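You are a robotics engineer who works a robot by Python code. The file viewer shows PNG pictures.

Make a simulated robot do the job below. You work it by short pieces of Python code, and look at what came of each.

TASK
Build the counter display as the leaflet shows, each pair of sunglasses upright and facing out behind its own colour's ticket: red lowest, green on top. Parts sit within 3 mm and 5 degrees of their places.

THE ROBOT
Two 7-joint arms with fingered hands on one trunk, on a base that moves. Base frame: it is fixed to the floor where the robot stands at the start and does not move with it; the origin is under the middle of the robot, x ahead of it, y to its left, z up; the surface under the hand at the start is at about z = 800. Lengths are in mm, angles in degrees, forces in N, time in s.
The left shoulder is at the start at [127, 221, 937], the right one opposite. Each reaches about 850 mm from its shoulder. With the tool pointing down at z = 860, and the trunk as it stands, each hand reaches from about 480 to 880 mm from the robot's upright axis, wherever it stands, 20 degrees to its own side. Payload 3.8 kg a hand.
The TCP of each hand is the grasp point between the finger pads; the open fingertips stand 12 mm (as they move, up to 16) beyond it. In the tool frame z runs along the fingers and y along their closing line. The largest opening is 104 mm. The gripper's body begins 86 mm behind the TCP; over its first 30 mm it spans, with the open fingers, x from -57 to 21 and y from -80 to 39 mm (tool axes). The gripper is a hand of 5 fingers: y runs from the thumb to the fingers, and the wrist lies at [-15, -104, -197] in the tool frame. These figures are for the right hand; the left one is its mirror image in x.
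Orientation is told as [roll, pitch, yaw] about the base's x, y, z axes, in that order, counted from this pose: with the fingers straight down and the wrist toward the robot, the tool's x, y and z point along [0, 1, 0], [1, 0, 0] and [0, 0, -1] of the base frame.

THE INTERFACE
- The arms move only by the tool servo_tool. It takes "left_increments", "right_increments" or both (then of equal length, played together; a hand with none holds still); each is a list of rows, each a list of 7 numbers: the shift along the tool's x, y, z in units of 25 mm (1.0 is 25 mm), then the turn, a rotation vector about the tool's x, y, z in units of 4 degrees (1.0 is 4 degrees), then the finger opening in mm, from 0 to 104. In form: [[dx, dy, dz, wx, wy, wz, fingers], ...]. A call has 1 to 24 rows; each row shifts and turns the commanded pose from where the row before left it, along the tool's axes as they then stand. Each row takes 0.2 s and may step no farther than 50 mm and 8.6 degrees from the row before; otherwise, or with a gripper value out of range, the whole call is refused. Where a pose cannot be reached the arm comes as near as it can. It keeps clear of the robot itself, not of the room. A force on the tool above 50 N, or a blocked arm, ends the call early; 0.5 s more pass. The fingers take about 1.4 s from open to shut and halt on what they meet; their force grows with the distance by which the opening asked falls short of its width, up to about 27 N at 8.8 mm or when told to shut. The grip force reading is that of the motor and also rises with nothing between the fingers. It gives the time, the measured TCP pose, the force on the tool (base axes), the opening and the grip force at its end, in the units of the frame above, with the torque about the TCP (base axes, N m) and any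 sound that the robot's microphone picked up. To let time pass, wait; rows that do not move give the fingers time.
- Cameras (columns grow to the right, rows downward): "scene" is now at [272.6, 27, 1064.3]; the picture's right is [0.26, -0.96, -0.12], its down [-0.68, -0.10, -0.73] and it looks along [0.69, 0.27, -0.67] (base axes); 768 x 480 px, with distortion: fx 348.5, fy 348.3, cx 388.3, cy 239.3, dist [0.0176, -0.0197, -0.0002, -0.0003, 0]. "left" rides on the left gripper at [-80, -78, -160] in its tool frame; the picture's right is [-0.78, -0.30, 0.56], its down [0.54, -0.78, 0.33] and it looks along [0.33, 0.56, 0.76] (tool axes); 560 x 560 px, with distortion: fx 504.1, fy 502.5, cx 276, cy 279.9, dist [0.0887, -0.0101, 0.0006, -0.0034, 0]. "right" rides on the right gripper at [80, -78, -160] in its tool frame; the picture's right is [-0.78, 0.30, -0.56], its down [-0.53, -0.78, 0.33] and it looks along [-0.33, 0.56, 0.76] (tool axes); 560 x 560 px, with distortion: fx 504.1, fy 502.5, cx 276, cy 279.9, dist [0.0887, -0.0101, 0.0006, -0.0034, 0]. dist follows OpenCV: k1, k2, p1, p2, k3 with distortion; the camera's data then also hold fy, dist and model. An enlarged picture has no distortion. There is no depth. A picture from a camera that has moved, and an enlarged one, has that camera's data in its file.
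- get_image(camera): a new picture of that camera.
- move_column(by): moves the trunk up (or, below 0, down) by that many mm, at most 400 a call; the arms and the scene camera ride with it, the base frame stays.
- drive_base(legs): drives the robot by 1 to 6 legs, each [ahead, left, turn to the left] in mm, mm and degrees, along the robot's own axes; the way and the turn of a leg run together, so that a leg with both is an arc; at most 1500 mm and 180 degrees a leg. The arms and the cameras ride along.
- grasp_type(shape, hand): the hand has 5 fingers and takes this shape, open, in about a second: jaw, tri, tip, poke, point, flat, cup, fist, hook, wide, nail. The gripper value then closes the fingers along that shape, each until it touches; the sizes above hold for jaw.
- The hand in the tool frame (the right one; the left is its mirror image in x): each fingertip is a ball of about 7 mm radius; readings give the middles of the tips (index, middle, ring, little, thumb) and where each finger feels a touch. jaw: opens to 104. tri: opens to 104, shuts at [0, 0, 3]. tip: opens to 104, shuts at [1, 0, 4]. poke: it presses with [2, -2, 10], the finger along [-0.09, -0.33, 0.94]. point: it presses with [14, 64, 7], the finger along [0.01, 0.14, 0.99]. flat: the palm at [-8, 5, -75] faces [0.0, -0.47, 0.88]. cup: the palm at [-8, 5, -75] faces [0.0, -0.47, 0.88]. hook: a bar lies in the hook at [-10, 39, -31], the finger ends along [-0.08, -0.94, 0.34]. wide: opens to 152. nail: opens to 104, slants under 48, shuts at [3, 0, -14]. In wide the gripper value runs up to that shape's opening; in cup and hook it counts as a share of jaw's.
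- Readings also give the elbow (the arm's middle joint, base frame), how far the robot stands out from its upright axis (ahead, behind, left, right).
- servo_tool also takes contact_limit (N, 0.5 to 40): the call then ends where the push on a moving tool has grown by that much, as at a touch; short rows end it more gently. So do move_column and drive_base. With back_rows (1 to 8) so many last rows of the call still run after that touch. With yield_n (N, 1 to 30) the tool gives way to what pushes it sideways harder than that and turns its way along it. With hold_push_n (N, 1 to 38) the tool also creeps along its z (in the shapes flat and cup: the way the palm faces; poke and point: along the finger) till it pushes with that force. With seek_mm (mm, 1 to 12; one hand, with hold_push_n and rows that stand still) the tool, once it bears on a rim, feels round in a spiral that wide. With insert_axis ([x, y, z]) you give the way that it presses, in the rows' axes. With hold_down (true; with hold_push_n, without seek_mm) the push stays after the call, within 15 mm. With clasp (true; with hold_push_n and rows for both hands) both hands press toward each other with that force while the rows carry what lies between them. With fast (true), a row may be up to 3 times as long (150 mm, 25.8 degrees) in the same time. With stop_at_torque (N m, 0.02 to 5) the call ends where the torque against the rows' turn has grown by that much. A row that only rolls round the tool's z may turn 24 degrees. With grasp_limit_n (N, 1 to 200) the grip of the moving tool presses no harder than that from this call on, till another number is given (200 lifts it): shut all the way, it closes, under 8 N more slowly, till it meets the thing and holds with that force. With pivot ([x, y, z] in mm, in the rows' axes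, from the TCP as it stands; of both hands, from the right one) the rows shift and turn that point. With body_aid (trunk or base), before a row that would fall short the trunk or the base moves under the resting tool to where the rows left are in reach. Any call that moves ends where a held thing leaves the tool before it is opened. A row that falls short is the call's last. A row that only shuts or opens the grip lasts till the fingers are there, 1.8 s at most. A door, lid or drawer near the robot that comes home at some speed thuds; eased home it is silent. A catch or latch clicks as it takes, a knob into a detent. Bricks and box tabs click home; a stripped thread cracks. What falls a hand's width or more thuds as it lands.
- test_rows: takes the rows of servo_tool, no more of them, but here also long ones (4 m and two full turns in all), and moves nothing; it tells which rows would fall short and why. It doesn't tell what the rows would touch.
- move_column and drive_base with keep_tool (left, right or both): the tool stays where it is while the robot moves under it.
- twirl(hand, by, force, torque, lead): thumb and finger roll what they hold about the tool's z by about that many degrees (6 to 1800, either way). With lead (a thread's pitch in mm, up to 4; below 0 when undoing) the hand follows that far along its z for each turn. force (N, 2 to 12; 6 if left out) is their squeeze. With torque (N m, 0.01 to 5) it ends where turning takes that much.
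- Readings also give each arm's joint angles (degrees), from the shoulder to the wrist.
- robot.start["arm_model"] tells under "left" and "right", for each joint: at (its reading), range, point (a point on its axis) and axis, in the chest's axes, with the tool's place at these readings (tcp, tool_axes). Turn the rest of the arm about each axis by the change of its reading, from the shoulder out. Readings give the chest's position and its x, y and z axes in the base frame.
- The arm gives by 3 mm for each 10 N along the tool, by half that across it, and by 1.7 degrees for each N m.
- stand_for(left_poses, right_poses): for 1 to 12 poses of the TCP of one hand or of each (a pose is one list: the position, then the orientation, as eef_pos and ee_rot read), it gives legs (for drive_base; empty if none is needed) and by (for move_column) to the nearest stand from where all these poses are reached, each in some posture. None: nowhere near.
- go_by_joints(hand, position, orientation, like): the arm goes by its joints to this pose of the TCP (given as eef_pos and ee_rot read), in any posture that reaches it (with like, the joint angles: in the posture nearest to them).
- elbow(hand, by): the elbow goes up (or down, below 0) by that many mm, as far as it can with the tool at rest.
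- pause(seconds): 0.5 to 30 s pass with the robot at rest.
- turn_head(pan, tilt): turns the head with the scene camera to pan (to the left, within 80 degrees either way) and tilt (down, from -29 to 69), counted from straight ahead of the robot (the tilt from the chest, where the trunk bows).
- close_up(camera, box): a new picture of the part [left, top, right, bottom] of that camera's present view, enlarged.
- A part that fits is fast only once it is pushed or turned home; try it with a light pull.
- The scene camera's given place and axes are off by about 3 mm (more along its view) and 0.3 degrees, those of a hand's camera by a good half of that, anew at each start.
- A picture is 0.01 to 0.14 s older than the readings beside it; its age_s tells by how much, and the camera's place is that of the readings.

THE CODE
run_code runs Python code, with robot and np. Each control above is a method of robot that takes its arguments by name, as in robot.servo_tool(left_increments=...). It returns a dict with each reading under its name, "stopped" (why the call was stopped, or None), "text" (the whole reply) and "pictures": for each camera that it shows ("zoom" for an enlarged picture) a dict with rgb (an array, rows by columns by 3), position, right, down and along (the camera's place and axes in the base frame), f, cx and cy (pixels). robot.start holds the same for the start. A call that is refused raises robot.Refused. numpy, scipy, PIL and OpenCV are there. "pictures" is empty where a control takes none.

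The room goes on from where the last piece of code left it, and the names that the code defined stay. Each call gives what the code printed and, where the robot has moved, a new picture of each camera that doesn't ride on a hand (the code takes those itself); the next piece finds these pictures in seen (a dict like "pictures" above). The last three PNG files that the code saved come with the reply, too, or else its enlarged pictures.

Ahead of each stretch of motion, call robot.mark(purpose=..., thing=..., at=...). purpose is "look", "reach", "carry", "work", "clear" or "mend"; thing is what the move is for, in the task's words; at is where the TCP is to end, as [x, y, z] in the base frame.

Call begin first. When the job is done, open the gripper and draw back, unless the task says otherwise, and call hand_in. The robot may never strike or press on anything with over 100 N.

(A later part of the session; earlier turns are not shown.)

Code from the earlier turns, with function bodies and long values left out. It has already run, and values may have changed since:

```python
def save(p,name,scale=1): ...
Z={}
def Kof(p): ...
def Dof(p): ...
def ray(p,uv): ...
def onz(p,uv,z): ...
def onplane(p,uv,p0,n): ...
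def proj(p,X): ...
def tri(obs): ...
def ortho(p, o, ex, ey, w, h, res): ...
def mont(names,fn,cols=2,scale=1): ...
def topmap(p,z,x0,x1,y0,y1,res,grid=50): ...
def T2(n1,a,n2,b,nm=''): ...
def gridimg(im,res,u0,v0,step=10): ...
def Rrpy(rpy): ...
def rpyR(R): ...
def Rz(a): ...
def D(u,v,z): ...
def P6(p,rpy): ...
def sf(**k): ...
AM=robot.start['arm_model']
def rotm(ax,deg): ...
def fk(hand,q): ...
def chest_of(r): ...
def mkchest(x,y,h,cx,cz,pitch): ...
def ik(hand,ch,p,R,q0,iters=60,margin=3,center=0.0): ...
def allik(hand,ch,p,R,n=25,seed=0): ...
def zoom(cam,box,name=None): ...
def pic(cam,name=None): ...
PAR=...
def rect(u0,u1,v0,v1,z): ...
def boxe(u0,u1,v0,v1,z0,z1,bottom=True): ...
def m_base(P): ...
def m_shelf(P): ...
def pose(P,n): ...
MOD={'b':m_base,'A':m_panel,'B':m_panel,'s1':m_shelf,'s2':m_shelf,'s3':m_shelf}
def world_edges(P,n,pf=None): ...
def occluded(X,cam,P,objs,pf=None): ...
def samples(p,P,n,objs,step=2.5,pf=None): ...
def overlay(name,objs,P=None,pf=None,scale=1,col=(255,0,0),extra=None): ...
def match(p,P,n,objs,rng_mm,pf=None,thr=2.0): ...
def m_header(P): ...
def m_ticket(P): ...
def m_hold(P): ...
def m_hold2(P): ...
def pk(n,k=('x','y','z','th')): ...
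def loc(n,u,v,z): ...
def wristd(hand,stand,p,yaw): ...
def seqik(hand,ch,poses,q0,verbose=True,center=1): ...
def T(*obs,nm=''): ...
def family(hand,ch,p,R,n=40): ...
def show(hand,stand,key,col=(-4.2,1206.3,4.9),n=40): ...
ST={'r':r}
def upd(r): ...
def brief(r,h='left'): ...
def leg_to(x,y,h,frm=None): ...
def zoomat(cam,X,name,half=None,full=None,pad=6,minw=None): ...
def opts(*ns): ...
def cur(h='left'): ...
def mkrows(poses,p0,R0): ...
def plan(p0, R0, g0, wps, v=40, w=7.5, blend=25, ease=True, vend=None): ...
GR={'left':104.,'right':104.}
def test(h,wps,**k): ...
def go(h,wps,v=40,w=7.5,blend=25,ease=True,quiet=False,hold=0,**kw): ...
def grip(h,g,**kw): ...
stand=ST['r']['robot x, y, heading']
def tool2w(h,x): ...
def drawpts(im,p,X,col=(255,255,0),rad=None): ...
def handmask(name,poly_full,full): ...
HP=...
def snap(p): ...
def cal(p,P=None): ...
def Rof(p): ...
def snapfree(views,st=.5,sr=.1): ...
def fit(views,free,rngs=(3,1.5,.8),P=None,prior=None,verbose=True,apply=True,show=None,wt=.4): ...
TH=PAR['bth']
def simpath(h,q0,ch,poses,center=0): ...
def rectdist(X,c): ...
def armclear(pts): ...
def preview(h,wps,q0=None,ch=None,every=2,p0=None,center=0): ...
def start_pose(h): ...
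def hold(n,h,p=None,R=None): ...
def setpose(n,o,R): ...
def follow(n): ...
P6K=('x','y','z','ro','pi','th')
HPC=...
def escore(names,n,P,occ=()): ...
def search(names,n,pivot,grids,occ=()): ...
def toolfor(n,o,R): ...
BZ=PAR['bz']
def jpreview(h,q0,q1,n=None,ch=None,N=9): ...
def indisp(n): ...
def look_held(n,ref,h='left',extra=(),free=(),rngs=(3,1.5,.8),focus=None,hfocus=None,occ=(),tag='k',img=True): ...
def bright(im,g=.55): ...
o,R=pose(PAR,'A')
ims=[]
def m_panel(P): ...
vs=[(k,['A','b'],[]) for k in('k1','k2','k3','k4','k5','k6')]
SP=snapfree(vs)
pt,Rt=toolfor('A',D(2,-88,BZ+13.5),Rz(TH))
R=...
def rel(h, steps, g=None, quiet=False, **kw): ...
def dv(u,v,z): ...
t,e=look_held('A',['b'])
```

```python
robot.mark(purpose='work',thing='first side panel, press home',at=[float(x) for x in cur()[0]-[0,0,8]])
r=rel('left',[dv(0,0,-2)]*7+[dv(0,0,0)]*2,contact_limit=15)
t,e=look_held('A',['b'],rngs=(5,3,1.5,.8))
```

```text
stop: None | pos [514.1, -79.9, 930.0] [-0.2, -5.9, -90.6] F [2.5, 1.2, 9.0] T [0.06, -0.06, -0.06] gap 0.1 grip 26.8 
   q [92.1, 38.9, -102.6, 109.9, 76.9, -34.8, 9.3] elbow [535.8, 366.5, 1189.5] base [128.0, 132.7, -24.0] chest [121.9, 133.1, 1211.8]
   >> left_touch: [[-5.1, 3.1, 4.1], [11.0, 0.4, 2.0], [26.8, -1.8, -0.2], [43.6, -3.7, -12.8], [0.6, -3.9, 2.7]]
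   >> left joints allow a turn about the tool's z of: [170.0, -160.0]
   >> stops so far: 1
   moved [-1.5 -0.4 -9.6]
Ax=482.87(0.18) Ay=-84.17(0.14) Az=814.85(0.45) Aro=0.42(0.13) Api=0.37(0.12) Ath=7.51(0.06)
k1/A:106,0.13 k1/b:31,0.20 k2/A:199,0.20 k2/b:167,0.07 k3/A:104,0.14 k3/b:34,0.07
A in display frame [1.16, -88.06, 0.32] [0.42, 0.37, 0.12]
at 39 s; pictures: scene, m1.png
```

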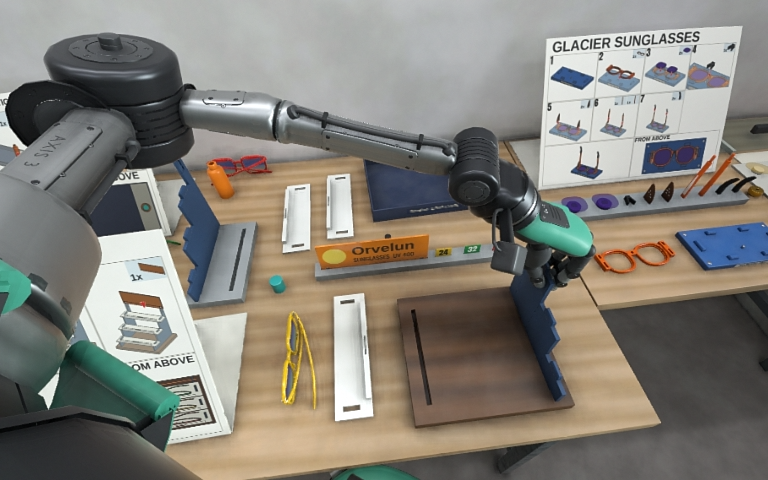

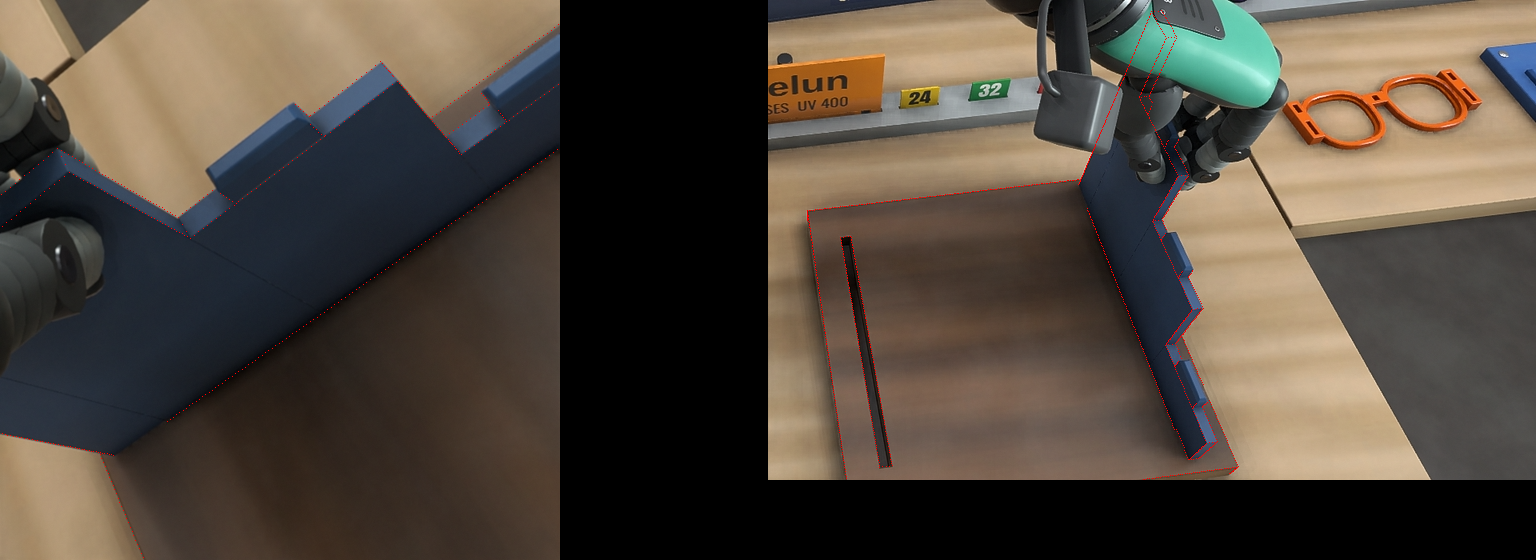

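```python
r=rel('left',[dv(0,0,-1.5)]*2+[dv(0,0,0)]*2,contact_limit=14)
t,e=look_held('A',['b'],img=False)
r=rel('left',[dv(0,0,3)]*3+[dv(0,0,0)]*3)
t,e=look_held('A',['b'],img=False)
```

```text
stop: None | pos [514.0, -79.9, 929.6] [-0.1, -6.0, -90.6] F [2.4, 1.1, 15.1] T [0.08, -0.05, -0.04] gap 0.1 grip 26.9 
   q [91.9, 38.9, -102.6, 109.9, 76.6, -34.6, 9.4] elbow [534.8, 363.3, 1188.6] base [128.0, 132.7, -24.0] chest [121.5, 133.3, 1211.8]
   >> left_touch: [[-5.4, 3.4, 3.7], [11.0, 0.3, 3.2], [26.8, -2.0, -0.1], [43.6, -3.5, -12.8], [0.8, -3.9, 2.9]]
   >> left joints allow a turn about the tool's z of: [170.0, -160.0]
   >> stops so far: 1
   moved [-0.1  0.  -0.4]
Ax=482.76(0.19) Ay=-84.15(0.13) Az=815.13(0.34) Aro=0.40(0.06) Api=0.31(0.08) Ath=7.44(0.05)
k1/A:125,0.13 k1/b:32,0.17 k2/A:211,0.19 k2/b:161,0.08 k3/A:124,0.10 k3/b:35,0.08
A in display frame [1.06, -88.03, 0.6] [0.4, 0.31, 0.05]
stop: None | pos [515.1, -78.4, 929.8] [-0.5, -5.6, -90.7] F [0.5, -0.5, 0.2] T [-0.01, 0.0, -0.05] gap 0.1 grip 26.9 
   q [92.1, 39.1, -102.4, 110.0, 77.5, -35.2, 8.9] elbow [539.2, 364.5, 1191.5] base [128.0, 132.7, -24.0] chest [120.7, 132.6, 1212.4]
   >> left_touch: [[-4.8, 2.9, 4.6], [11.1, 0.0, 2.8], [27.7, -2.1, -0.4], [43.3, -1.9, -11.9], [0.8, -3.8, 2.9]]
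   >> left joints allow a turn about the tool's z of: [170.0, -160.0]
   >> stops so far: 1
   moved [1.3 1.3 0.2]
Ax=482.96(0.20) Ay=-84.03(0.14) Az=815.13(0.37) Aro=-0.04(0.07) Api=0.32(0.08) Ath=7.47(0.05)
k1/A:115,0.13 k1/b:32,0.17 k2/A:213,0.20 k2/b:159,0.09 k3/A:113,0.13 k3/b:32,0.11
A in display frame [1.27, -87.94, 0.6] [-0.04, 0.32, 0.08]
at 41 s; pictures: scene, 165_zoom.png, 169_zoom.png, 170_zoom.png
```

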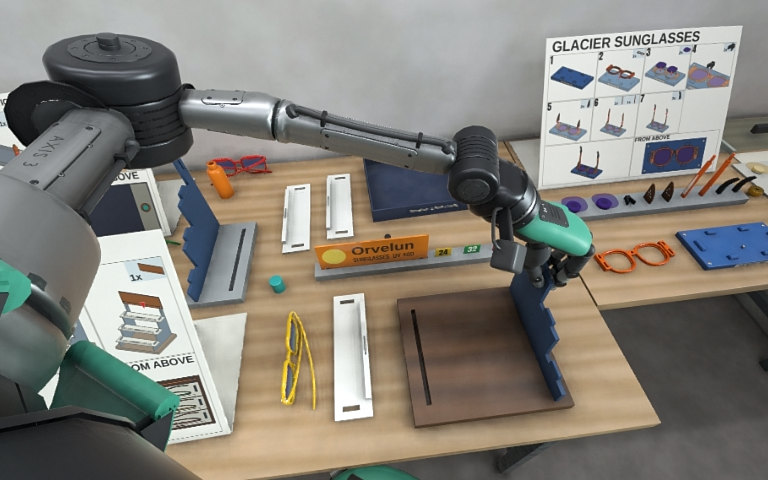

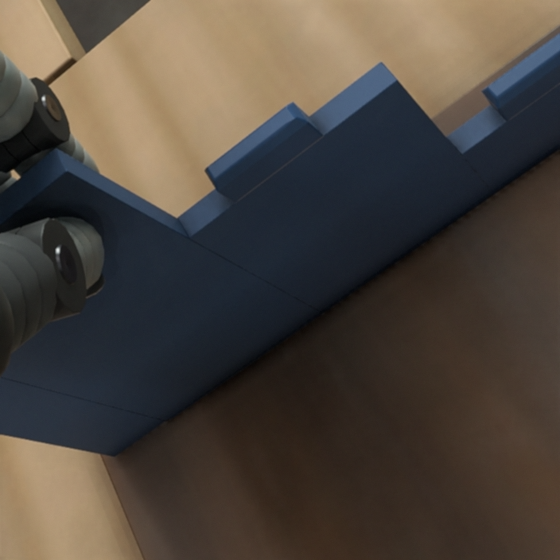

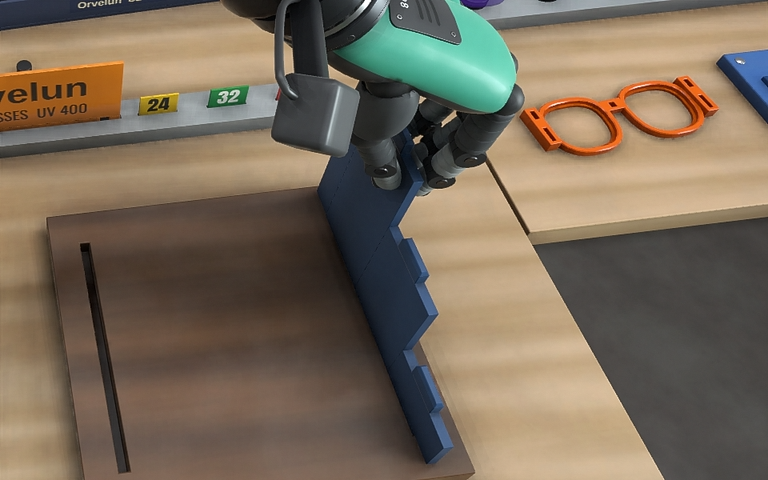

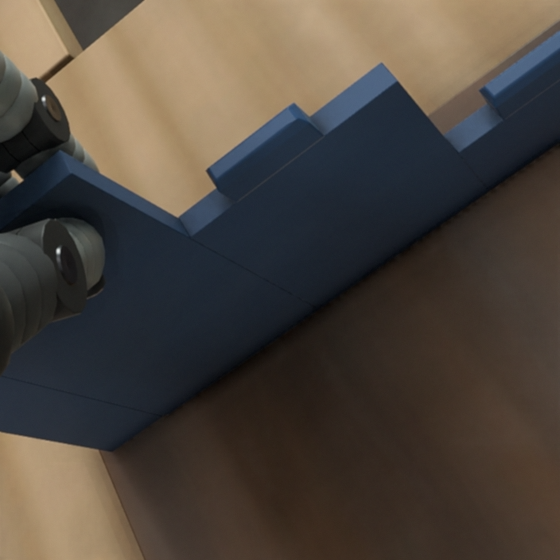

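```python
p,R=cur();RB=Rrpy((0,0,PAR['Bth']-90));gB=loc('B',32,-0.5,116)
wps=[(p+[0,0,100],R,40),(gB+[0,0,100],RB,34),(gB+[0,0,35],RB,28)]
q=preview('left',wps+[(gB,RB,22)],every=3)
q=preview('left',[(gB+[0,0,110],RB,0),(D(34,88,1040),Rrpy((0,-5,-90)),0),(D(34,88,930),Rrpy((0,-5,-90)),0)],q0=q,every=3)
```

```text
[515. -78. 972.] [  96.   40. -100.  112.   82.  -39.    8.] e0 elb [ 536.  370. 1209.] [144. 148. 179. 148.]
[ 531.  -20. 1030.] [101.  52. -95. 118.  94. -46.   0.] e0 elb [ 518.  429. 1228.] [160. 165. 176. 163.]
[ 563.   95. 1030.] [100.  74. -94. 124. 104. -51. -18.] e0 elb [ 459.  521. 1218.] [152. 152. 156. 152.]
[ 595.  209. 1030.] [100.  91. -93. 121. 115. -59. -38.] e0 elb [ 391.  574. 1210.] [159. 148. 148. 149.]
[ 627.  324. 1030.] [101. 100. -93. 110. 121. -70. -56.] e0 elb [ 346.  594. 1205.] [177. 146. 146. 147.]
[ 659.  439. 1030.] [101. 102. -93.  92. 124. -81. -71.] e0 elb [ 338.  597. 1204.] [181. 145. 145. 146.]
[675. 495. 970.] [  98.  100. -100.   79.  128.  -78.  -85.] e0 elb [ 349.  593. 1203.] [173. 126. 125. 124.]
[675. 495. 930.] [  96.   98. -105.   78.  131.  -73.  -89.] e0 elb [ 356.  591. 1201.] [168. 113. 111. 109.]
[675. 495. 969.] [  98.  100. -100.   79.  128.  -78.  -85.] e0 elb [ 349.  593. 1203.] [173. 125. 125. 124.]
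[ 656.  454. 1040.] [102. 103. -92.  91. 124. -84. -72.] e0 elb [ 333.  599. 1204.] [183. 148. 148. 150.]
[ 608.  348. 1040.] [102. 106. -92. 113. 122. -73. -58.] e0 elb [ 319.  603. 1202.] [191. 151. 150. 151.]
[ 560.  242. 1040.] [101. 101. -92. 128. 117. -62. -41.] e0 elb [ 343.  595. 1206.] [178. 153. 152. 154.]
[ 512.  136. 1040.] [100.  87. -92. 137. 105. -53. -19.] e0 elb [ 409.  563. 1213.] [156. 153. 154. 156.]
[493.  95. 969.] [ 93.  78. -99. 137.  88. -41.  -9.] e0 elb [ 444.  536. 1201.] [137. 118. 110. 114.]
[493.  95. 930.] [  89.   76. -103.  135.   82.  -36.   -9.] e0 elb [ 448.  531. 1192.] [128.  98.  84.  89.]
at 41 s; pictures: none, as the robot has not moved
```

```python
robot.mark(purpose='clear',thing='first side panel',at=[float(x) for x in p+[0,0,100]])
r=grip('left',34)
robot.mark(purpose='reach',thing='second side panel',at=[float(x) for x in gB])
p,R=cur()
r=go('left',[(p+[0,0,110],R,36),(gB+[0,0,110],RB,34),(gB+[0,0,35],RB,30)],v=45,hold=1)
pic('left','l1');handmask('l1',HP,Z['l1']);S=pic('scene');zoomat('scene',opts('A','b'),'l2',full=S);zoomat('scene',opts('B'),'l3',full=S)
vs=[('l1',['B'],[]),('l2',['A','b'],[]),('l3',['B'],['q2'])];SP=snapfree(vs)
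fit(vs,pk('A',P6K)+pk('B',('x','y','th'))+list(SP),prior=SP);indisp('A')
mont([overlay('l1',['B']),overlay('l2',['A','b'])],'m1.png')
```

```text
stop: None | pos [515.3, -78.5, 930.0] [-0.4, -5.6, -90.7] F [1.1, 0.8, -0.3] T [0.01, 0.04, 0.0] gap 33.0 grip 0.0 
   q [92.1, 39.1, -102.4, 110.1, 77.4, -35.2, 9.0] elbow [539.2, 364.5, 1191.5] base [128.0, 132.7, -24.0] chest [120.7, 132.6, 1212.4]
   >> left joints allow a turn about the tool's z of: [170.0, -160.0]
   >> stops so far: 1
   tips [[-6.8, 23.7, 4.2], [11.8, 24.1, 4.0], [26.7, 24.4, -0.3], [43.6, 26.4, -13.3], [0.0, -24.5, 3.5]]
stop: None | pos [672.9, 494.5, 968.7] [-0.2, 0.2, -82.6] F [-0.1, 0.0, -0.1] T [-0.01, 0.01, -0.01] gap 31.1 grip 0.0 
   q [95.9, 100.2, -97.5, 80.4, 127.7, -78.1, -84.2] elbow [347.2, 592.5, 1200.4] base [128.0, 132.7, -24.0] chest [121.3, 132.6, 1209.0]
   >> left joints allow a turn about the tool's z of: [100.0, -230.0]
   >> stops so far: 1
   off [-2.1 -0.5  3.4]
Ax=483.33(0.21) Ay=-84.56(0.17) Az=813.61(0.52) Aro=0.29(0.18) Api=0.52(0.21) Ath=7.37(0.06) Bx=643.31(0.29) By=491.26(0.23) Bth=7.49(0.05)
l1/B:143,0.29 l2/A:245,0.18 l2/b:209,0.08 l3/B:220,0.23
A in display frame [1.57, -88.52, -0.92] [0.29, 0.52, -0.02]
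at 47 s; pictures: scene, m1.png
```

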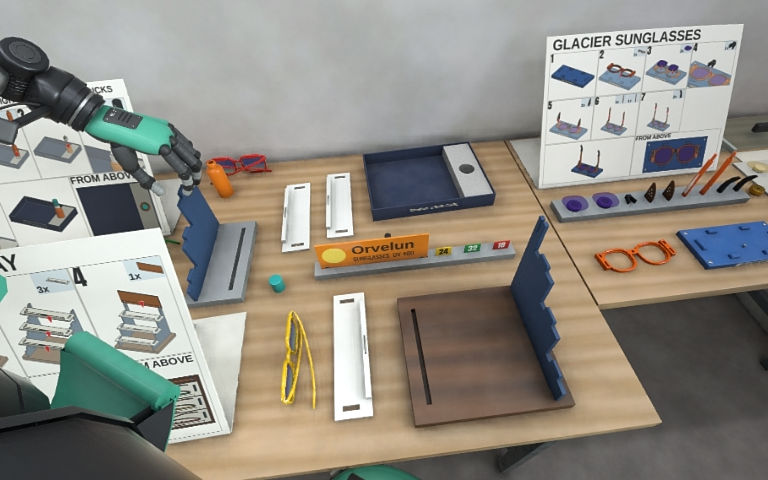

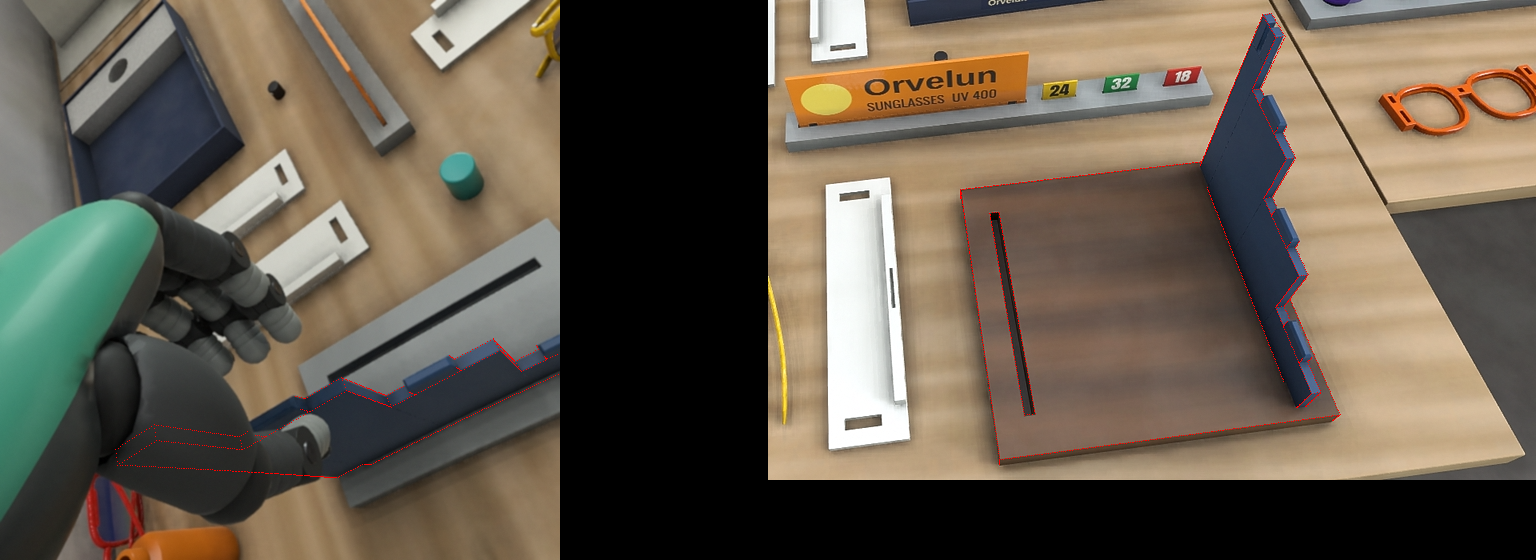

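```python
RB=Rrpy((0,-4,PAR['Bth']-90-7));gB=loc('B',32,0,116)
r=go('left',[(gB,RB,24)],v=15,contact_limit=6)
assert not r['stopped']
r=grip('left',0)
hold('B','left')
robot.mark(purpose='carry',thing='second side panel',at=[float(x) for x in D(34,88,930)])
p,R=cur()
r=go('left',[(p+[0,0,22],R,0)],v=11,ease=False,quiet=True)
assert not r['stopped']
pt,Rt=toolfor('B',D(2,88,BZ+30),Rz(TH))
r=go('left',[(p+[0,-5,110],R,0),(np.r_[pt[:2]+[12,40],1040],Rt,0),(pt,Rt,0)],v=40,hold=2)
follow('B');F=pic('left','k1');handmask('k1',HPC,F);S=pic('scene');zoomat('scene',opts('B'),'k2',full=S)
search(['k1','k2'],'B',cur()[0]-[0,0,3],[np.arange(-4.5,5,1.5),[-3,-1.5,0,1.5],np.arange(-4.5,5,1.5)],occ=['b'])
t,e=look_held('B',['b'],occ=['A'])
```

```text
stop: None | pos [675.5, 495.4, 928.4] [0.2, -3.8, -89.4] F [-0.6, 0.2, 0.3] T [0.05, -0.01, -0.02] gap 24.4 grip 0.1 
   q [92.7, 95.3, -103.6, 71.9, 137.0, -78.3, -99.3] elbow [368.7, 584.6, 1198.3] base [128.0, 132.7, -24.0] chest [121.4, 132.8, 1209.0]
   >> left joints allow a turn about the tool's z of: [90.0, -70.0]
   >> stops so far: 1
   off [ 0.5 -0.  -1.9]
stop: None | pos [675.4, 495.3, 928.8] [0.2, -3.7, -89.4] F [0.5, 0.4, -0.2] T [-0.01, -0.01, -0.05] gap 1.1 grip 26.8 
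   q [92.8, 95.3, -103.6, 72.0, 136.9, -78.3, -99.3] elbow [368.7, 584.6, 1198.3] base [128.0, 132.7, -24.0] chest [121.3, 132.7, 1209.0]
   >> left_touch: [[-5.9, 3.5, 3.4], [9.7, 2.3, 3.4], [26.3, -0.1, 0.5], -, [0.0, -3.6, 2.8]]
   >> left joints allow a turn about the tool's z of: [90.0, -70.0]
   >> stops so far: 1
   tips [[-5.6, 8.0, 3.7], [10.5, 6.6, 4.6], [27.5, 5.3, 1.2], [42.9, 4.8, -12.6], [-0.3, -8.4, 3.7]]
stop: None | pos [493.4, 94.4, 959.9] [0.1, -3.7, -89.4] F [0.1, -1.0, -0.2] T [0.0, -0.03, 0.01] gap 0.1 grip 27.0 
   q [92.7, 76.3, -100.3, 136.5, 84.9, -41.3, -6.5] elbow [447.5, 534.8, 1202.9] base [128.0, 132.7, -24.0] chest [121.3, 132.1, 1212.3]
   >> left_touch: [[-7.2, 4.0, 3.7], [10.8, 1.0, 4.0], [26.3, -1.9, -0.6], -, [-0.2, -3.2, 2.9]]
   >> left joints allow a turn about the tool's z of: [190.0, -20.0]
   >> stops so far: 1
   off [ 0.2 -0.1  0.8]
[(np.float32(4.4668245), (np.float64(0.0), -1.5, np.float64(4.5))), (np.float32(4.515604), (np.float64(0.0), 0, np.float64(4.5))), (np.float32(4.8890142), (np.float64(0.0), 1.5, np.float64(4.5)))]
Bx=464.47(0.21) By=91.48(0.10) Bz=845.33(0.35) Bro=-0.04(0.07) Bpi=-1.39(0.12) Bth=8.71(0.06)
k1/B:93,0.28 k1/b:104,0.20 k2/B:173,0.67 k2/b:149,0.11 k3/B:89,0.24 k3/b:61,0.24
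B in display frame [5.5, 88.49, 30.8] [-0.04, -1.39, 1.32]
at 55 s; pictures: scene, m1.png
```

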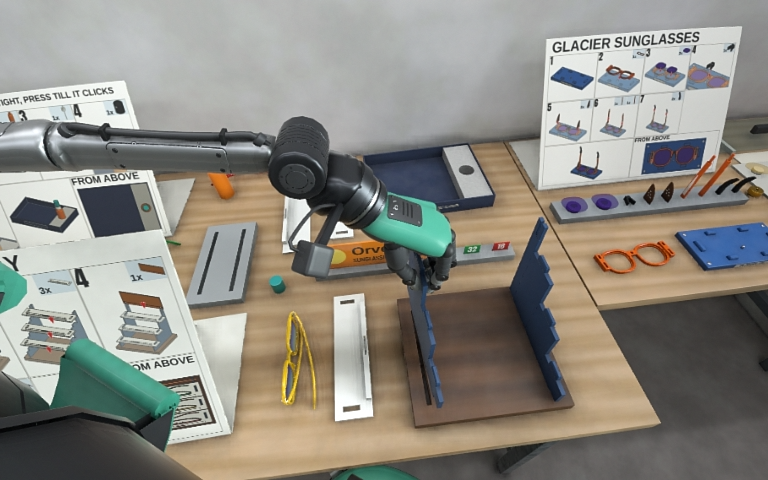

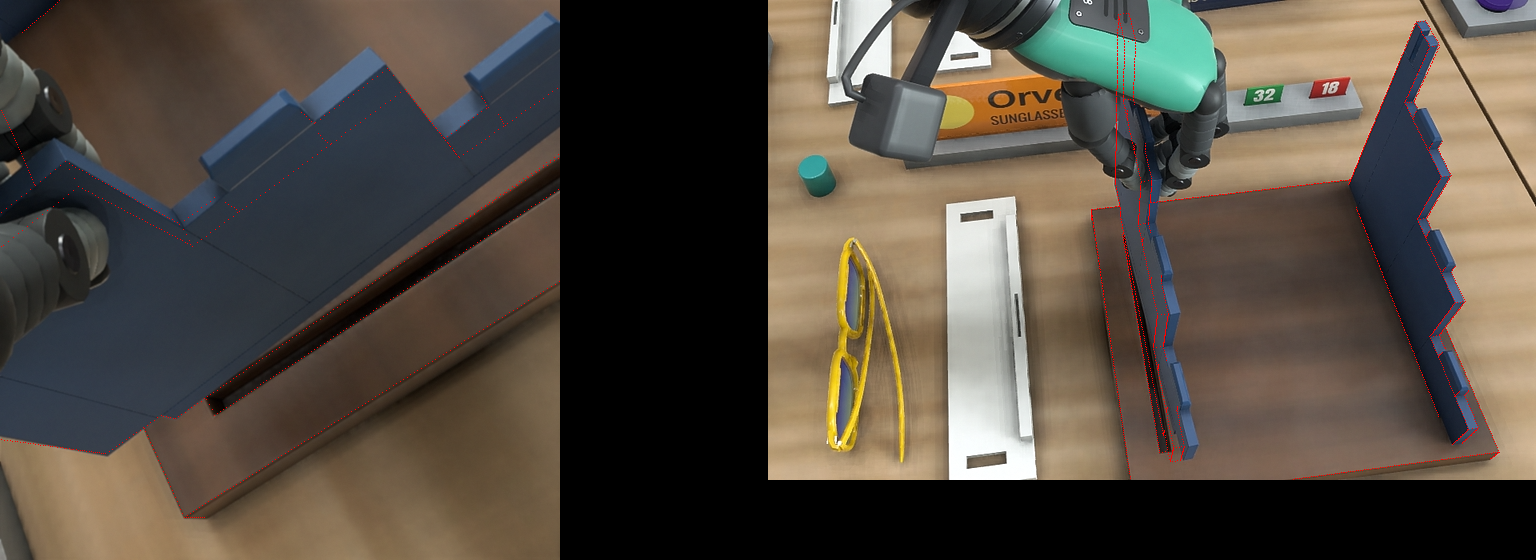

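```python
follow('B')
search(['k1','k2','k3'],'B',cur()[0]-[0,0,3],[np.arange(-3,3.1,1.5),[-1.5,0,1.5],np.arange(2,9,1.)],occ=['b'])
vs=[(k,['B','b'],['A']) for k in('k1','k2','k3')];SP=snapfree(vs)
fit(vs,pk('B',P6K)+list(SP),prior=SP);hold('B','left');indisp('B')
mont([overlay('k3',['B','b']),overlay('k2',['B','b'])],'m1.png')
```

```text
[(np.float32(9.156536), (np.float64(-1.5), 0, np.float64(3.0))), (np.float32(9.23127), (np.float64(-1.5), 0, np.float64(4.0))), (np.float32(9.284825), (np.float64(-1.5), 1.5, np.float64(4.0)))]
Bx=465.00(0.15) By=88.32(0.08) Bz=845.72(0.28) Bro=1.39(0.05) Bpi=-1.51(0.09) Bth=11.23(0.04)
k1/B:137,0.15 k1/b:119,0.20 k2/B:242,0.15 k2/b:160,0.12 k3/B:135,0.08 k3/b:76,0.16
B in display frame [5.63, 85.29, 31.19] [1.39, -1.51, 3.84]
at 55 s; pictures: m1.png
```

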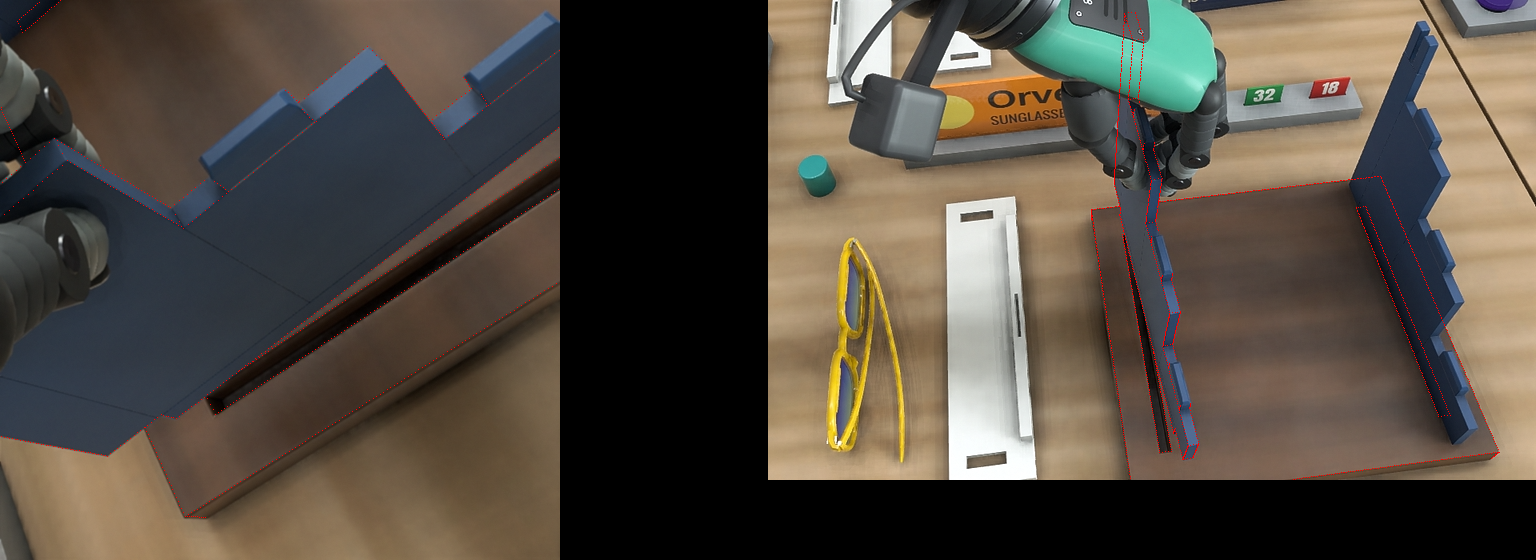

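```python
pt,Rt=toolfor('B',D(2,88,BZ+14.5),Rz(TH))
r=go('left',[(pt,Rt,0)],v=8,w=3,hold=2)
t,e=look_held('B',['b'],occ=['A'])
```

```text
stop: None | pos [494.3, 96.2, 942.5] [-1.3, -5.5, -93.0] F [0.1, 0.3, -0.3] T [0.0, -0.02, -0.03] gap 0.1 grip 27.1 
   q [89.8, 76.6, -101.2, 133.5, 91.6, -38.2, -18.0] elbow [446.8, 529.8, 1192.8] base [128.0, 132.7, -24.0] chest [121.6, 131.7, 1212.3]
   >> left_touch: [[-6.9, 4.2, 4.3], [11.4, 1.2, 2.9], [26.2, -2.1, -0.5], -, [-0.8, -2.9, 3.2]]
   >> left joints allow a turn about the tool's z of: [180.0, -30.0]
   >> stops so far: 1
   off [ 1.9 -1.6  0.1]
Bx=462.74(0.14) By=89.48(0.08) Bz=828.40(0.26) Bro=-0.37(0.05) Bpi=0.11(0.09) Bth=6.85(0.04)
k1/B:138,0.17 k1/b:93,0.19 k2/B:256,0.19 k2/b:154,0.09 k3/B:135,0.08 k3/b:56,0.24
B in display frame [3.53, 86.73, 13.86] [-0.37, 0.11, -0.54]
at 57 s; pictures: scene, m1.png
```

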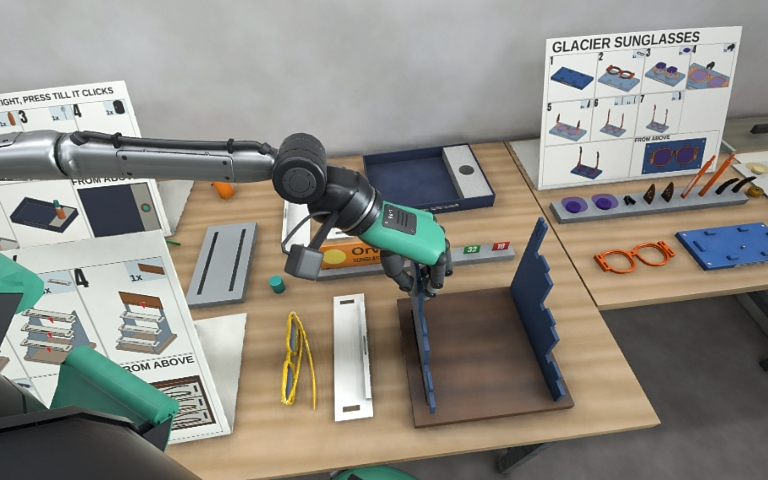

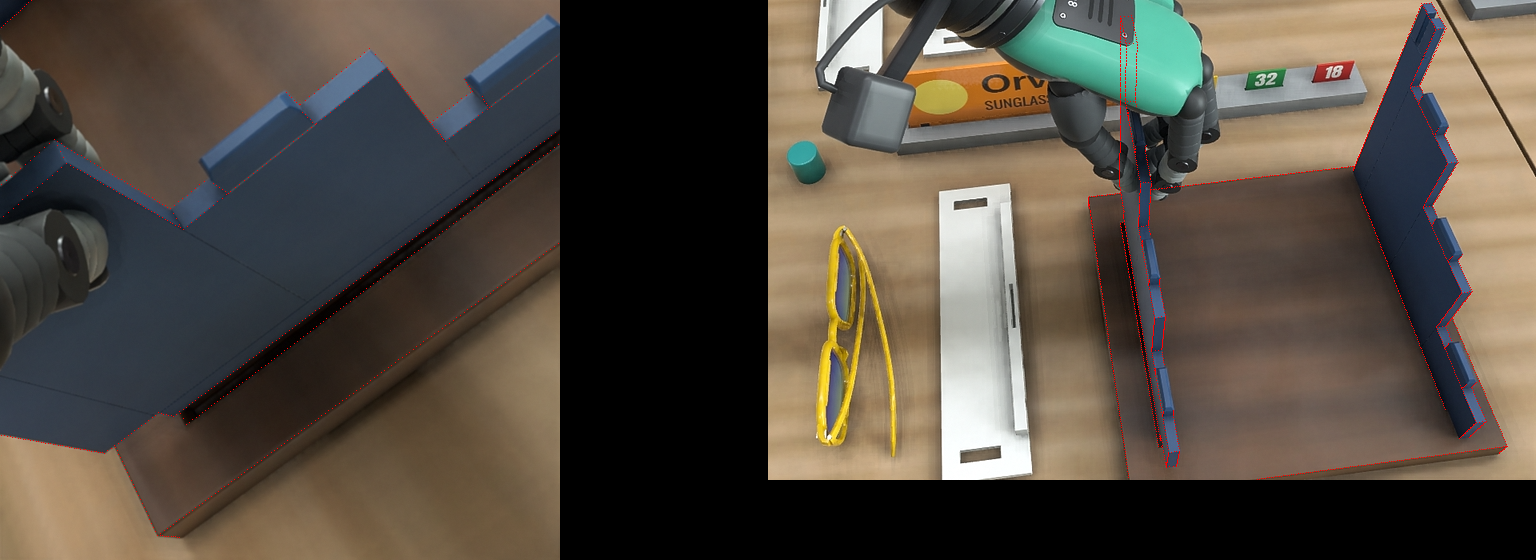

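```python
pt,Rt=toolfor('B',D(2,88,BZ+12.5),Rz(TH))
r=go('left',[(pt,Rt,0)],v=8,w=3,hold=2,quiet=True)
t,e=look_held('B',['b'],occ=['A'],img=False)
if abs(t[0]-2)<1.2 and abs(t[1]-88)<1 and abs(e[2])<.35:
    robot.mark(purpose='work',thing='second side panel, press home',at=[float(x) for x in cur()[0]-[0,0,12]])
    r=rel('left',[dv(2-t[0],88-t[1],-.5)]+[dv(0,0,-2.5)]*8+[dv(0,0,0)]*2,contact_limit=13)
    t,e=look_held('B',['b'],occ=['A'],rngs=(4,2,1))
```

```text
Bx=460.11(0.14) By=91.26(0.08) Bz=827.98(0.27) Bro=0.07(0.05) Bpi=-0.03(0.09) Bth=7.31(0.04)
k1/B:136,0.16 k1/b:99,0.12 k2/B:252,0.24 k2/b:158,0.09 k3/B:132,0.13 k3/b:55,0.20
B in display frame [1.15, 88.83, 13.45] [0.07, -0.03, -0.08]
stop: stopped in row 11 (left hand): the force on the tool changed by as much as was asked; the commanded pose now lies on the row's line, as far along as the tool got | pos [493.3, 95.1, 928.4] [-0.9, -5.3, -92.7] F [-1.7, -0.5, 3.6] T [0.03, 0.03, 0.02] gap 0.1 grip 27.2 
   q [87.8, 75.9, -101.8, 133.0, 88.3, -36.6, -16.6] elbow [452.4, 530.0, 1189.6] base [128.0, 132.7, -24.0] chest [120.8, 131.8, 1212.2]
   >> left_touch: [[-6.4, 3.5, 3.4], [11.3, 0.3, 2.5], [26.3, -2.0, -1.0], -, [0.3, -2.7, 2.3]]
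   >> left joints allow a turn about the tool's z of: [190.0, -30.0]
   >> stops so far: 1
   >> stopped in row 11 (left hand): the force on the tool changed by as much as was asked; the commanded pose now lies on the row's line, as far along as the tool got
   moved [  1.7  -2.2 -12.4]
Bx=461.61(0.16) By=90.42(0.11) Bz=814.76(0.30) Bro=0.68(0.07) Bpi=0.17(0.11) Bth=7.31(0.05)
k1/B:111,0.13 k1/b:93,0.25 k2/B:221,0.24 k2/b:155,0.10 k3/B:109,0.12 k3/b:55,0.35
B in display frame [2.53, 87.81, 0.23] [0.68, 0.17, -0.08]
at 60 s; pictures: scene, m1.png
```

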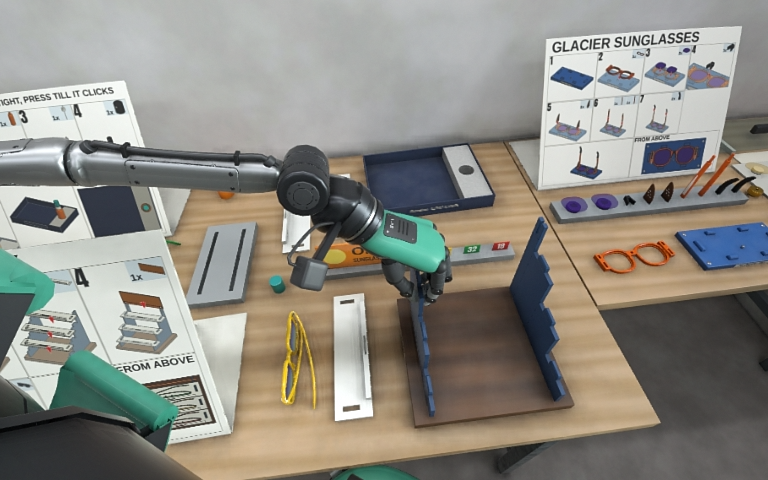

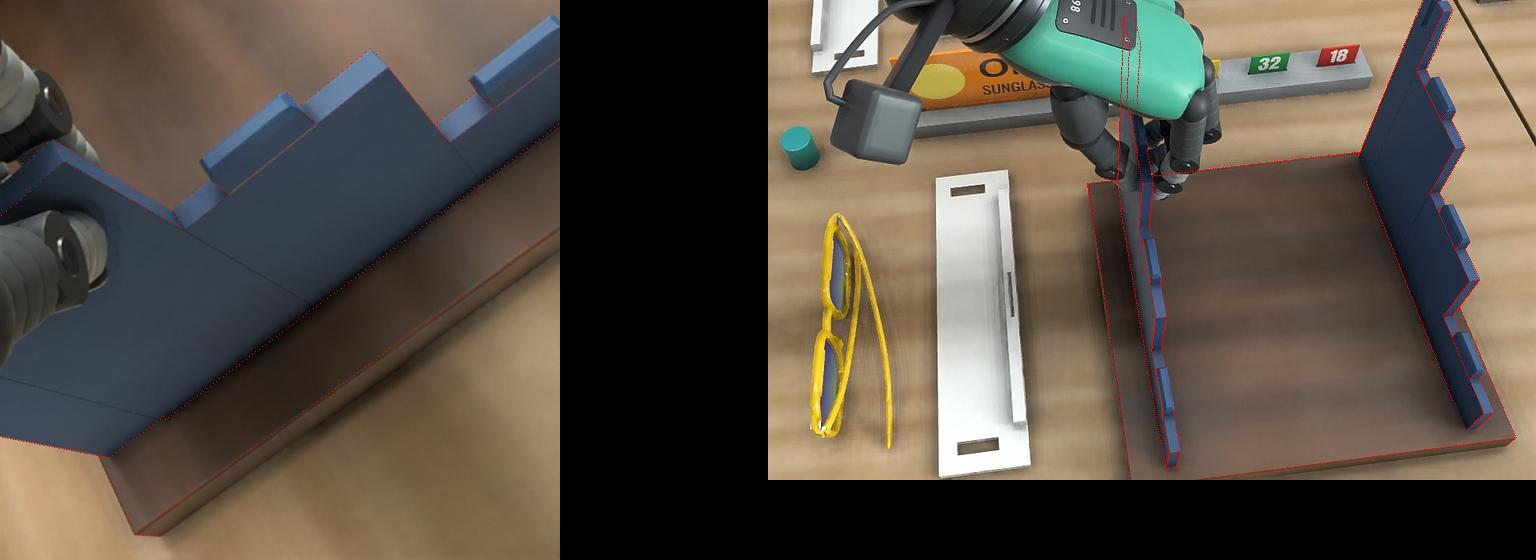

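```python
p,R=cur();robot.mark(purpose='clear',thing='second side panel',at=[float(x) for x in p+[0,0,100]])
r=grip('left',34)
def SH(k): return D(2-94.2+31+56*k-30.2,0,BZ+30+48*k+4.2)  # place of the shelf's origin
for k in range(3):
    show('left',stand,('sh%d rev'%k,SH(k)+dv(4,0,11),Rrpy((0,0,TH-180))),n=30) if k==0 else show('left',stand,('sh%d'%k,SH(k)+dv(4,0,11),Rrpy((0,0,TH))),n=40)
for s in[(40,40,-20),(20,-60,0)]:
    for k in(1,2): show('left',s,('sh%d'%k,SH(k)+dv(4,0,11),Rrpy((0,0,TH))),n=30)
show('left',stand,('s1',loc('s1',4,0,11),Rrpy((0,0,-82.5))),n=30)
show('left',stand,('s3',loc('s3',4,0,11),Rrpy((0,0,-82.5))),n=30)
```

```text
stop: None | pos [494.1, 95.7, 927.4] [-0.9, -5.3, -92.7] F [0.5, -0.1, 0.4] T [0.01, -0.02, -0.02] gap 33.5 grip 0.1 
   q [87.7, 75.9, -101.9, 132.9, 88.2, -36.5, -16.7] elbow [452.4, 530.0, 1189.6] base [128.0, 132.7, -24.0] chest [121.5, 131.8, 1212.3]
   >> left joints allow a turn about the tool's z of: [190.0, -30.0]
   >> stops so far: 1
   tips [[-5.7, 24.0, 3.7], [10.8, 24.1, 4.2], [27.3, 24.0, 0.4], [43.1, 26.9, -12.2], [0.0, -25.5, 2.8]]
left [128.0, 132.7, -24.0] sh0 rev 6
     [ 120.    3. -142.  103.   -9.   43.   62.] [ 501.  207. 1304.]
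     [  99.   21. -119.  103.  -49.   54.   90.] [ 540.  277. 1211.]
     [ 81.  27. -99. 103. 111. -68. -81.] [ 535.  308. 1133.]
     [ 62.  26. -79. 103. -83.  83. 103.] [ 506.  319. 1059.]
left [128.0, 132.7, -24.0] sh1 17
     [ 144.  -17. -134.  124.   92.  -54.  156.] [ 383.  144. 1397.]
     [ 114.    6. -120.  124. -110.   88.  -30.] [ 510.  212. 1285.]
     [ 110.    8. -118.  124.   68.  -92.  149.] [ 518.  220. 1267.]
     [  -6.  -18.  -46.  124.  -58. -103.   46.] [175. 233. 933.]
     [  -6.  -18.  -46.  124.  122.  104. -134.] [177. 233. 932.]
left [128.0, 132.7, -24.0] sh2 10
     [ 148.   -5. -137.  124.   93.  -54.  142.] [ 405.  199. 1421.]
     [ 113.   20. -114.  124.   68.  -92.  136.] [ 530.  276. 1281.]
     [ 112.   20. -113.  124. -112.   93.  -45.] [ 531.  278. 1277.]
left (40, 40, -20) sh1 14
     [ 118.   27. -129.  131. -122.   80.  -44.] [ 428.  256. 1291.]
     [ 114.   30. -126.  131.   56.  -83.  134.] [ 432.  266. 1273.]
     [  72.   41.  -88.  131. -146.  106.  -69.] [ 414.  320. 1111.]
     [  64.   41.  -81.  131.   29. -109.  106.] [ 402.  322. 1083.]
     [ -4. -18. -27. 131. -46. -96.  29.] [ 97. 147. 928.]
     [   7.    2.  -33.  131.  150.  109. -135.] [182. 220. 912.]
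left (40, 40, -20) sh2 20
     [ 127.   33. -131.  126.   65.  -74.  123.] [ 411.  288. 1324.]
     [ 127.   33. -131.  126. -116.   74.  -57.] [ 412.  289. 1322.]
     [  63.   42.  -68.  126.   33. -109.   94.] [ 402.  331. 1089.]
     [  61.   42.  -66.  126. -149.  110.  -88.] [ 399.  329. 1082.]
     [  12.  -18.  -19.  126.  -41. -104.   23.] [172. 123. 933.]
     [  15.  -10.  -21.  126.  146.  108. -151.] [201. 154. 926.]
left (20, -60, 0) sh1 15
     [ 123.   22. -134.  126.   53.  -63.  123.] [ 310.  252. 1316.]
     [ 101.   35. -114.  126. -135.   79.  -72.] [ 309.  309. 1219.]
     [ 60.  38. -75. 126.  26. -97.  84.] [ 261.  319. 1067.]
     [  54.   37.  -70.  126. -157.   98. -100.] [ 252.  314. 1049.]
     [  1. -18. -24. 126. -33. -92.  14.] [ 62.  59. 928.]
     [   9.   -1.  -30.  126.  159.   99. -151.] [103. 139. 914.]
left (20, -60, 0) sh2 14
     [ 134.   20. -138.  118.   66.  -52.  112.] [ 288.  241. 1363.]
     [ 110.   35. -114.  118. -125.   73.  -81.] [ 303.  308. 1257.]
     [ 90.  39. -94. 118.  46. -84.  90.] [ 299.  323. 1181.]
     [  61.   35.  -64.  118. -149.   98. -107.] [ 274.  306. 1072.]
     [  53.   31.  -56.  118.   24. -101.   67.] [ 262.  289. 1038.]
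     [ 18. -18. -19. 118. -28. -99.  13.] [143.  62. 941.]
     [  21.  -10.  -23.  118.  159.  102. -160.] [160. 101. 936.]
left [128.0, 132.7, -24.0] s1 18
     [ 55.  85. -91. 134.  57. -28.  -2.] [ 406.  566. 1166.]
     [ 14.  83. -49. 134.  59. -31.  -6.] [ 393.  571. 1149.]
     [ -12.   76.  -21.  134. -120.   38.  167.] [ 367.  576. 1118.]
     [ -24.   29.    4.  134. -128.   75.  138.] [220. 488. 964.]
     [-23.  24.   5. 134.  50. -78. -44.] [208. 470. 954.]
left [128.0, 132.7, -24.0] s3 10
     [ 95.  15. 142.  47.  86.  72.  56.] [ 542.  292. 1182.]
     [  95.   47. -142.   47.   -3.   52.   80.] [ 527.  416. 1182.]
     [ 61.  52. -65.  47. 115. -64. -80.] [ 496.  445. 1103.]
     [ 69.   4.  82.  47. 150.  94.  68.] [ 511.  260. 1083.]
     [ 50.  46. -36.  47. -87.  72. 102.] [ 486.  432. 1069.]
     [  49.   17.   33.   47. -155.   95.   88.] [ 483.  326. 1025.]
     [ 47.  21.  24.  47.  35. -92. -88.] [ 480.  344. 1022.]
at 62 s; pictures: scene
```

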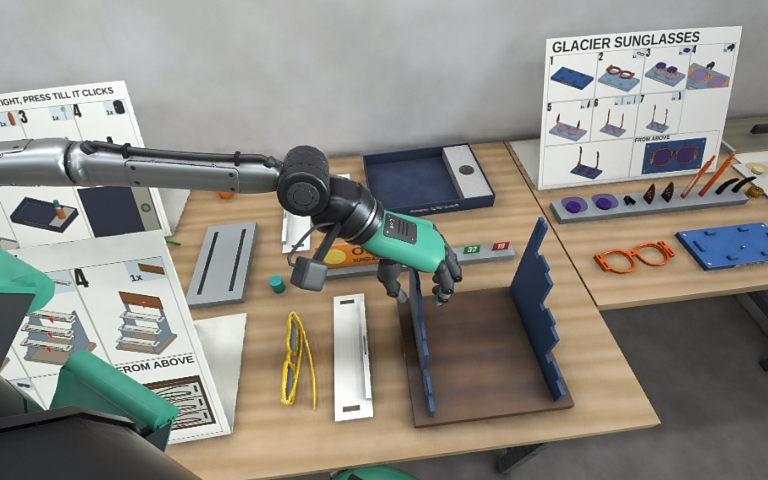

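```python
def sweep(h,ch,p,R,q0,step=4,pr=True):
    res=[]
    q,e,pts=ik(h,ch,p,R,q0,margin=2)
    if e>1: print('no start',e,q);return []
    lo,hi=np.array(AM[h]['range']).T
    for sg in(1,-1):
        qq=q.copy();nprev=None
        for k in range(120):
            P,Rr,pt_,axs=fk(h,qq);J=np.vstack([np.cross(axs,P-pt_).T,200*axs.T]);n=np.linalg.svd(J)[2][-1]
            n=n*(np.sign(n@nprev) if nprev is not None else sg);nprev=n
            q2=qq+n*step
            if (q2<lo+2).any() or (q2>hi-2).any(): break
            qq,e,pts=ik(h,ch,p,R,q2,margin=1)
            if e>1: break
            res.append((sg*(k+1),qq,pts))
    res.sort(key=lambda a:a[0])
    if pr:
        for a in res[::max(1,len(res)//7)]+res[-1:]: print('   ',np.round(a[1]),'elb',np.round(a[2][3]),armclear(a[2]))
    return res
ch=chest_of(ST['r'])
g1=loc('s1',4,0,11);R1=Rrpy((0,0,PAR['s1th']-180))
x=sweep('left',ch,g1,R1,[55,85,-91,134,57,-28,-2])
print();x=sweep('left',ch,g1,R1,[120,20,140,134,60,20,60])
for s in[(60,40,-24),(30,0,-10)]:
    print(s);x=sweep('left',mkchest(*s,-4.2,1212,4.9),g1,R1,[70,70,-100,120,57,-28,-2])
```

```text
[ -15.  -19.   19.  133.   27. -103.  -76.] elb [153. 265. 936.] [255. 173.  91.  91.]
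    [-22.   9.   9. 133.  44. -87. -55.] elb [176. 405. 938.] [208. 129.  71.  75.]
    [-25.  39.   1. 133.  56. -66. -36.] elb [247. 521. 998.] [159.  93.  45.  52.]
    [-20.  69. -12. 133.  61. -43. -19.] elb [ 339.  572. 1095.] [118.  65.  32.  39.]
    [  5.  82. -40. 133.  60. -32.  -9.] elb [ 385.  569. 1148.] [111.  55.  30.  37.]
    [ 35.  84. -72. 133.  59. -28.  -5.] elb [ 399.  565. 1165.] [116.  55.  29.  37.]
    [  68.   84. -106.  133.   57.  -26.   -1.] elb [ 409.  561. 1177.] [123.  58.  29.  37.]
    [  98.   82. -137.  133.   55.  -23.    4.] elb [ 421.  554. 1191.] [132.  63.  29.  37.]
    [ 104.   81. -143.  133.   54.  -22.    6.] elb [ 424.  552. 1196.] [136.  66.  29.  37.]

no start 35.488110073248386 [168.   90.  145.  136.6  26.4 -15.6  20.6]
(60, 40, -24)
    [-29. 112. -16. 121. 159. -10. -95.] elb [ 366.  446. 1276.] [240. 144.  66.  72.]
    [-24. 106. -18. 121. 136. -13. -75.] elb [ 352.  462. 1260.] [232. 138.  64.  70.]
    [-10.  99. -28. 121. 117. -19. -60.] elb [ 331.  479. 1235.] [222. 132.  61.  67.]
    [ 12.  96. -48. 122. 110. -23. -55.] elb [ 318.  487. 1218.] [217. 130.  60.  66.]
    [ 35.  94. -70. 122. 107. -25. -54.] elb [ 312.  491. 1209.] [216. 130.  59.  66.]
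    [ 58.  94. -92. 122. 105. -26. -53.] elb [ 307.  493. 1203.] [215. 130.  59.  65.]
    [  84.   95. -117.  122.  103.  -28.  -52.] elb [ 301.  495. 1195.] [214. 130.  59.  65.]
    [ 107.   96. -139.  122.  100.  -30.  -51.] elb [ 293.  498. 1184.] [214. 131.  59.  65.]
    [ 113.   97. -144.  122.   99.  -31.  -50.] elb [ 290.  499. 1180.] [214. 131.  59.  65.]
(30, 0, -10)
    [ 110.   67. -143.  105.  134.  -28.  -75.] elb [ 278.  447. 1220.] [254. 160.  71.  75.]
    [  89.   73. -116.  105.  118.  -35.  -65.] elb [ 256.  461. 1184.] [251. 159.  68.  73.]
    [ 61.  75. -85. 105. 108. -41. -61.] elb [ 238.  466. 1152.] [250. 158.  67.  72.]
    [ 36.  72. -55. 105. 101. -48. -58.] elb [ 221.  465. 1120.] [249. 157.  67.  72.]
    [ 14.  63. -27. 105.  90. -59. -57.] elb [ 196.  452. 1068.] [247. 156.  68.  73.]
    [  5.  43.  -6. 105.  74. -78. -60.] elb [166. 399. 992.] [244. 154.  74.  79.]
    [  6.  19.  10. 105.  56. -97. -69.] elb [154. 304. 935.] [242. 156.  87.  89.]
    [  12.   -2.   24.  105.   34. -111.  -83.] elb [167. 200. 923.] [269. 188.  90.  90.]
    [  13.   -4.   26.  105.   32. -112.  -85.] elb [170. 190. 924.] [274. 193.  90.  90.]
at 62 s; pictures: none, as the robot has not moved
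```

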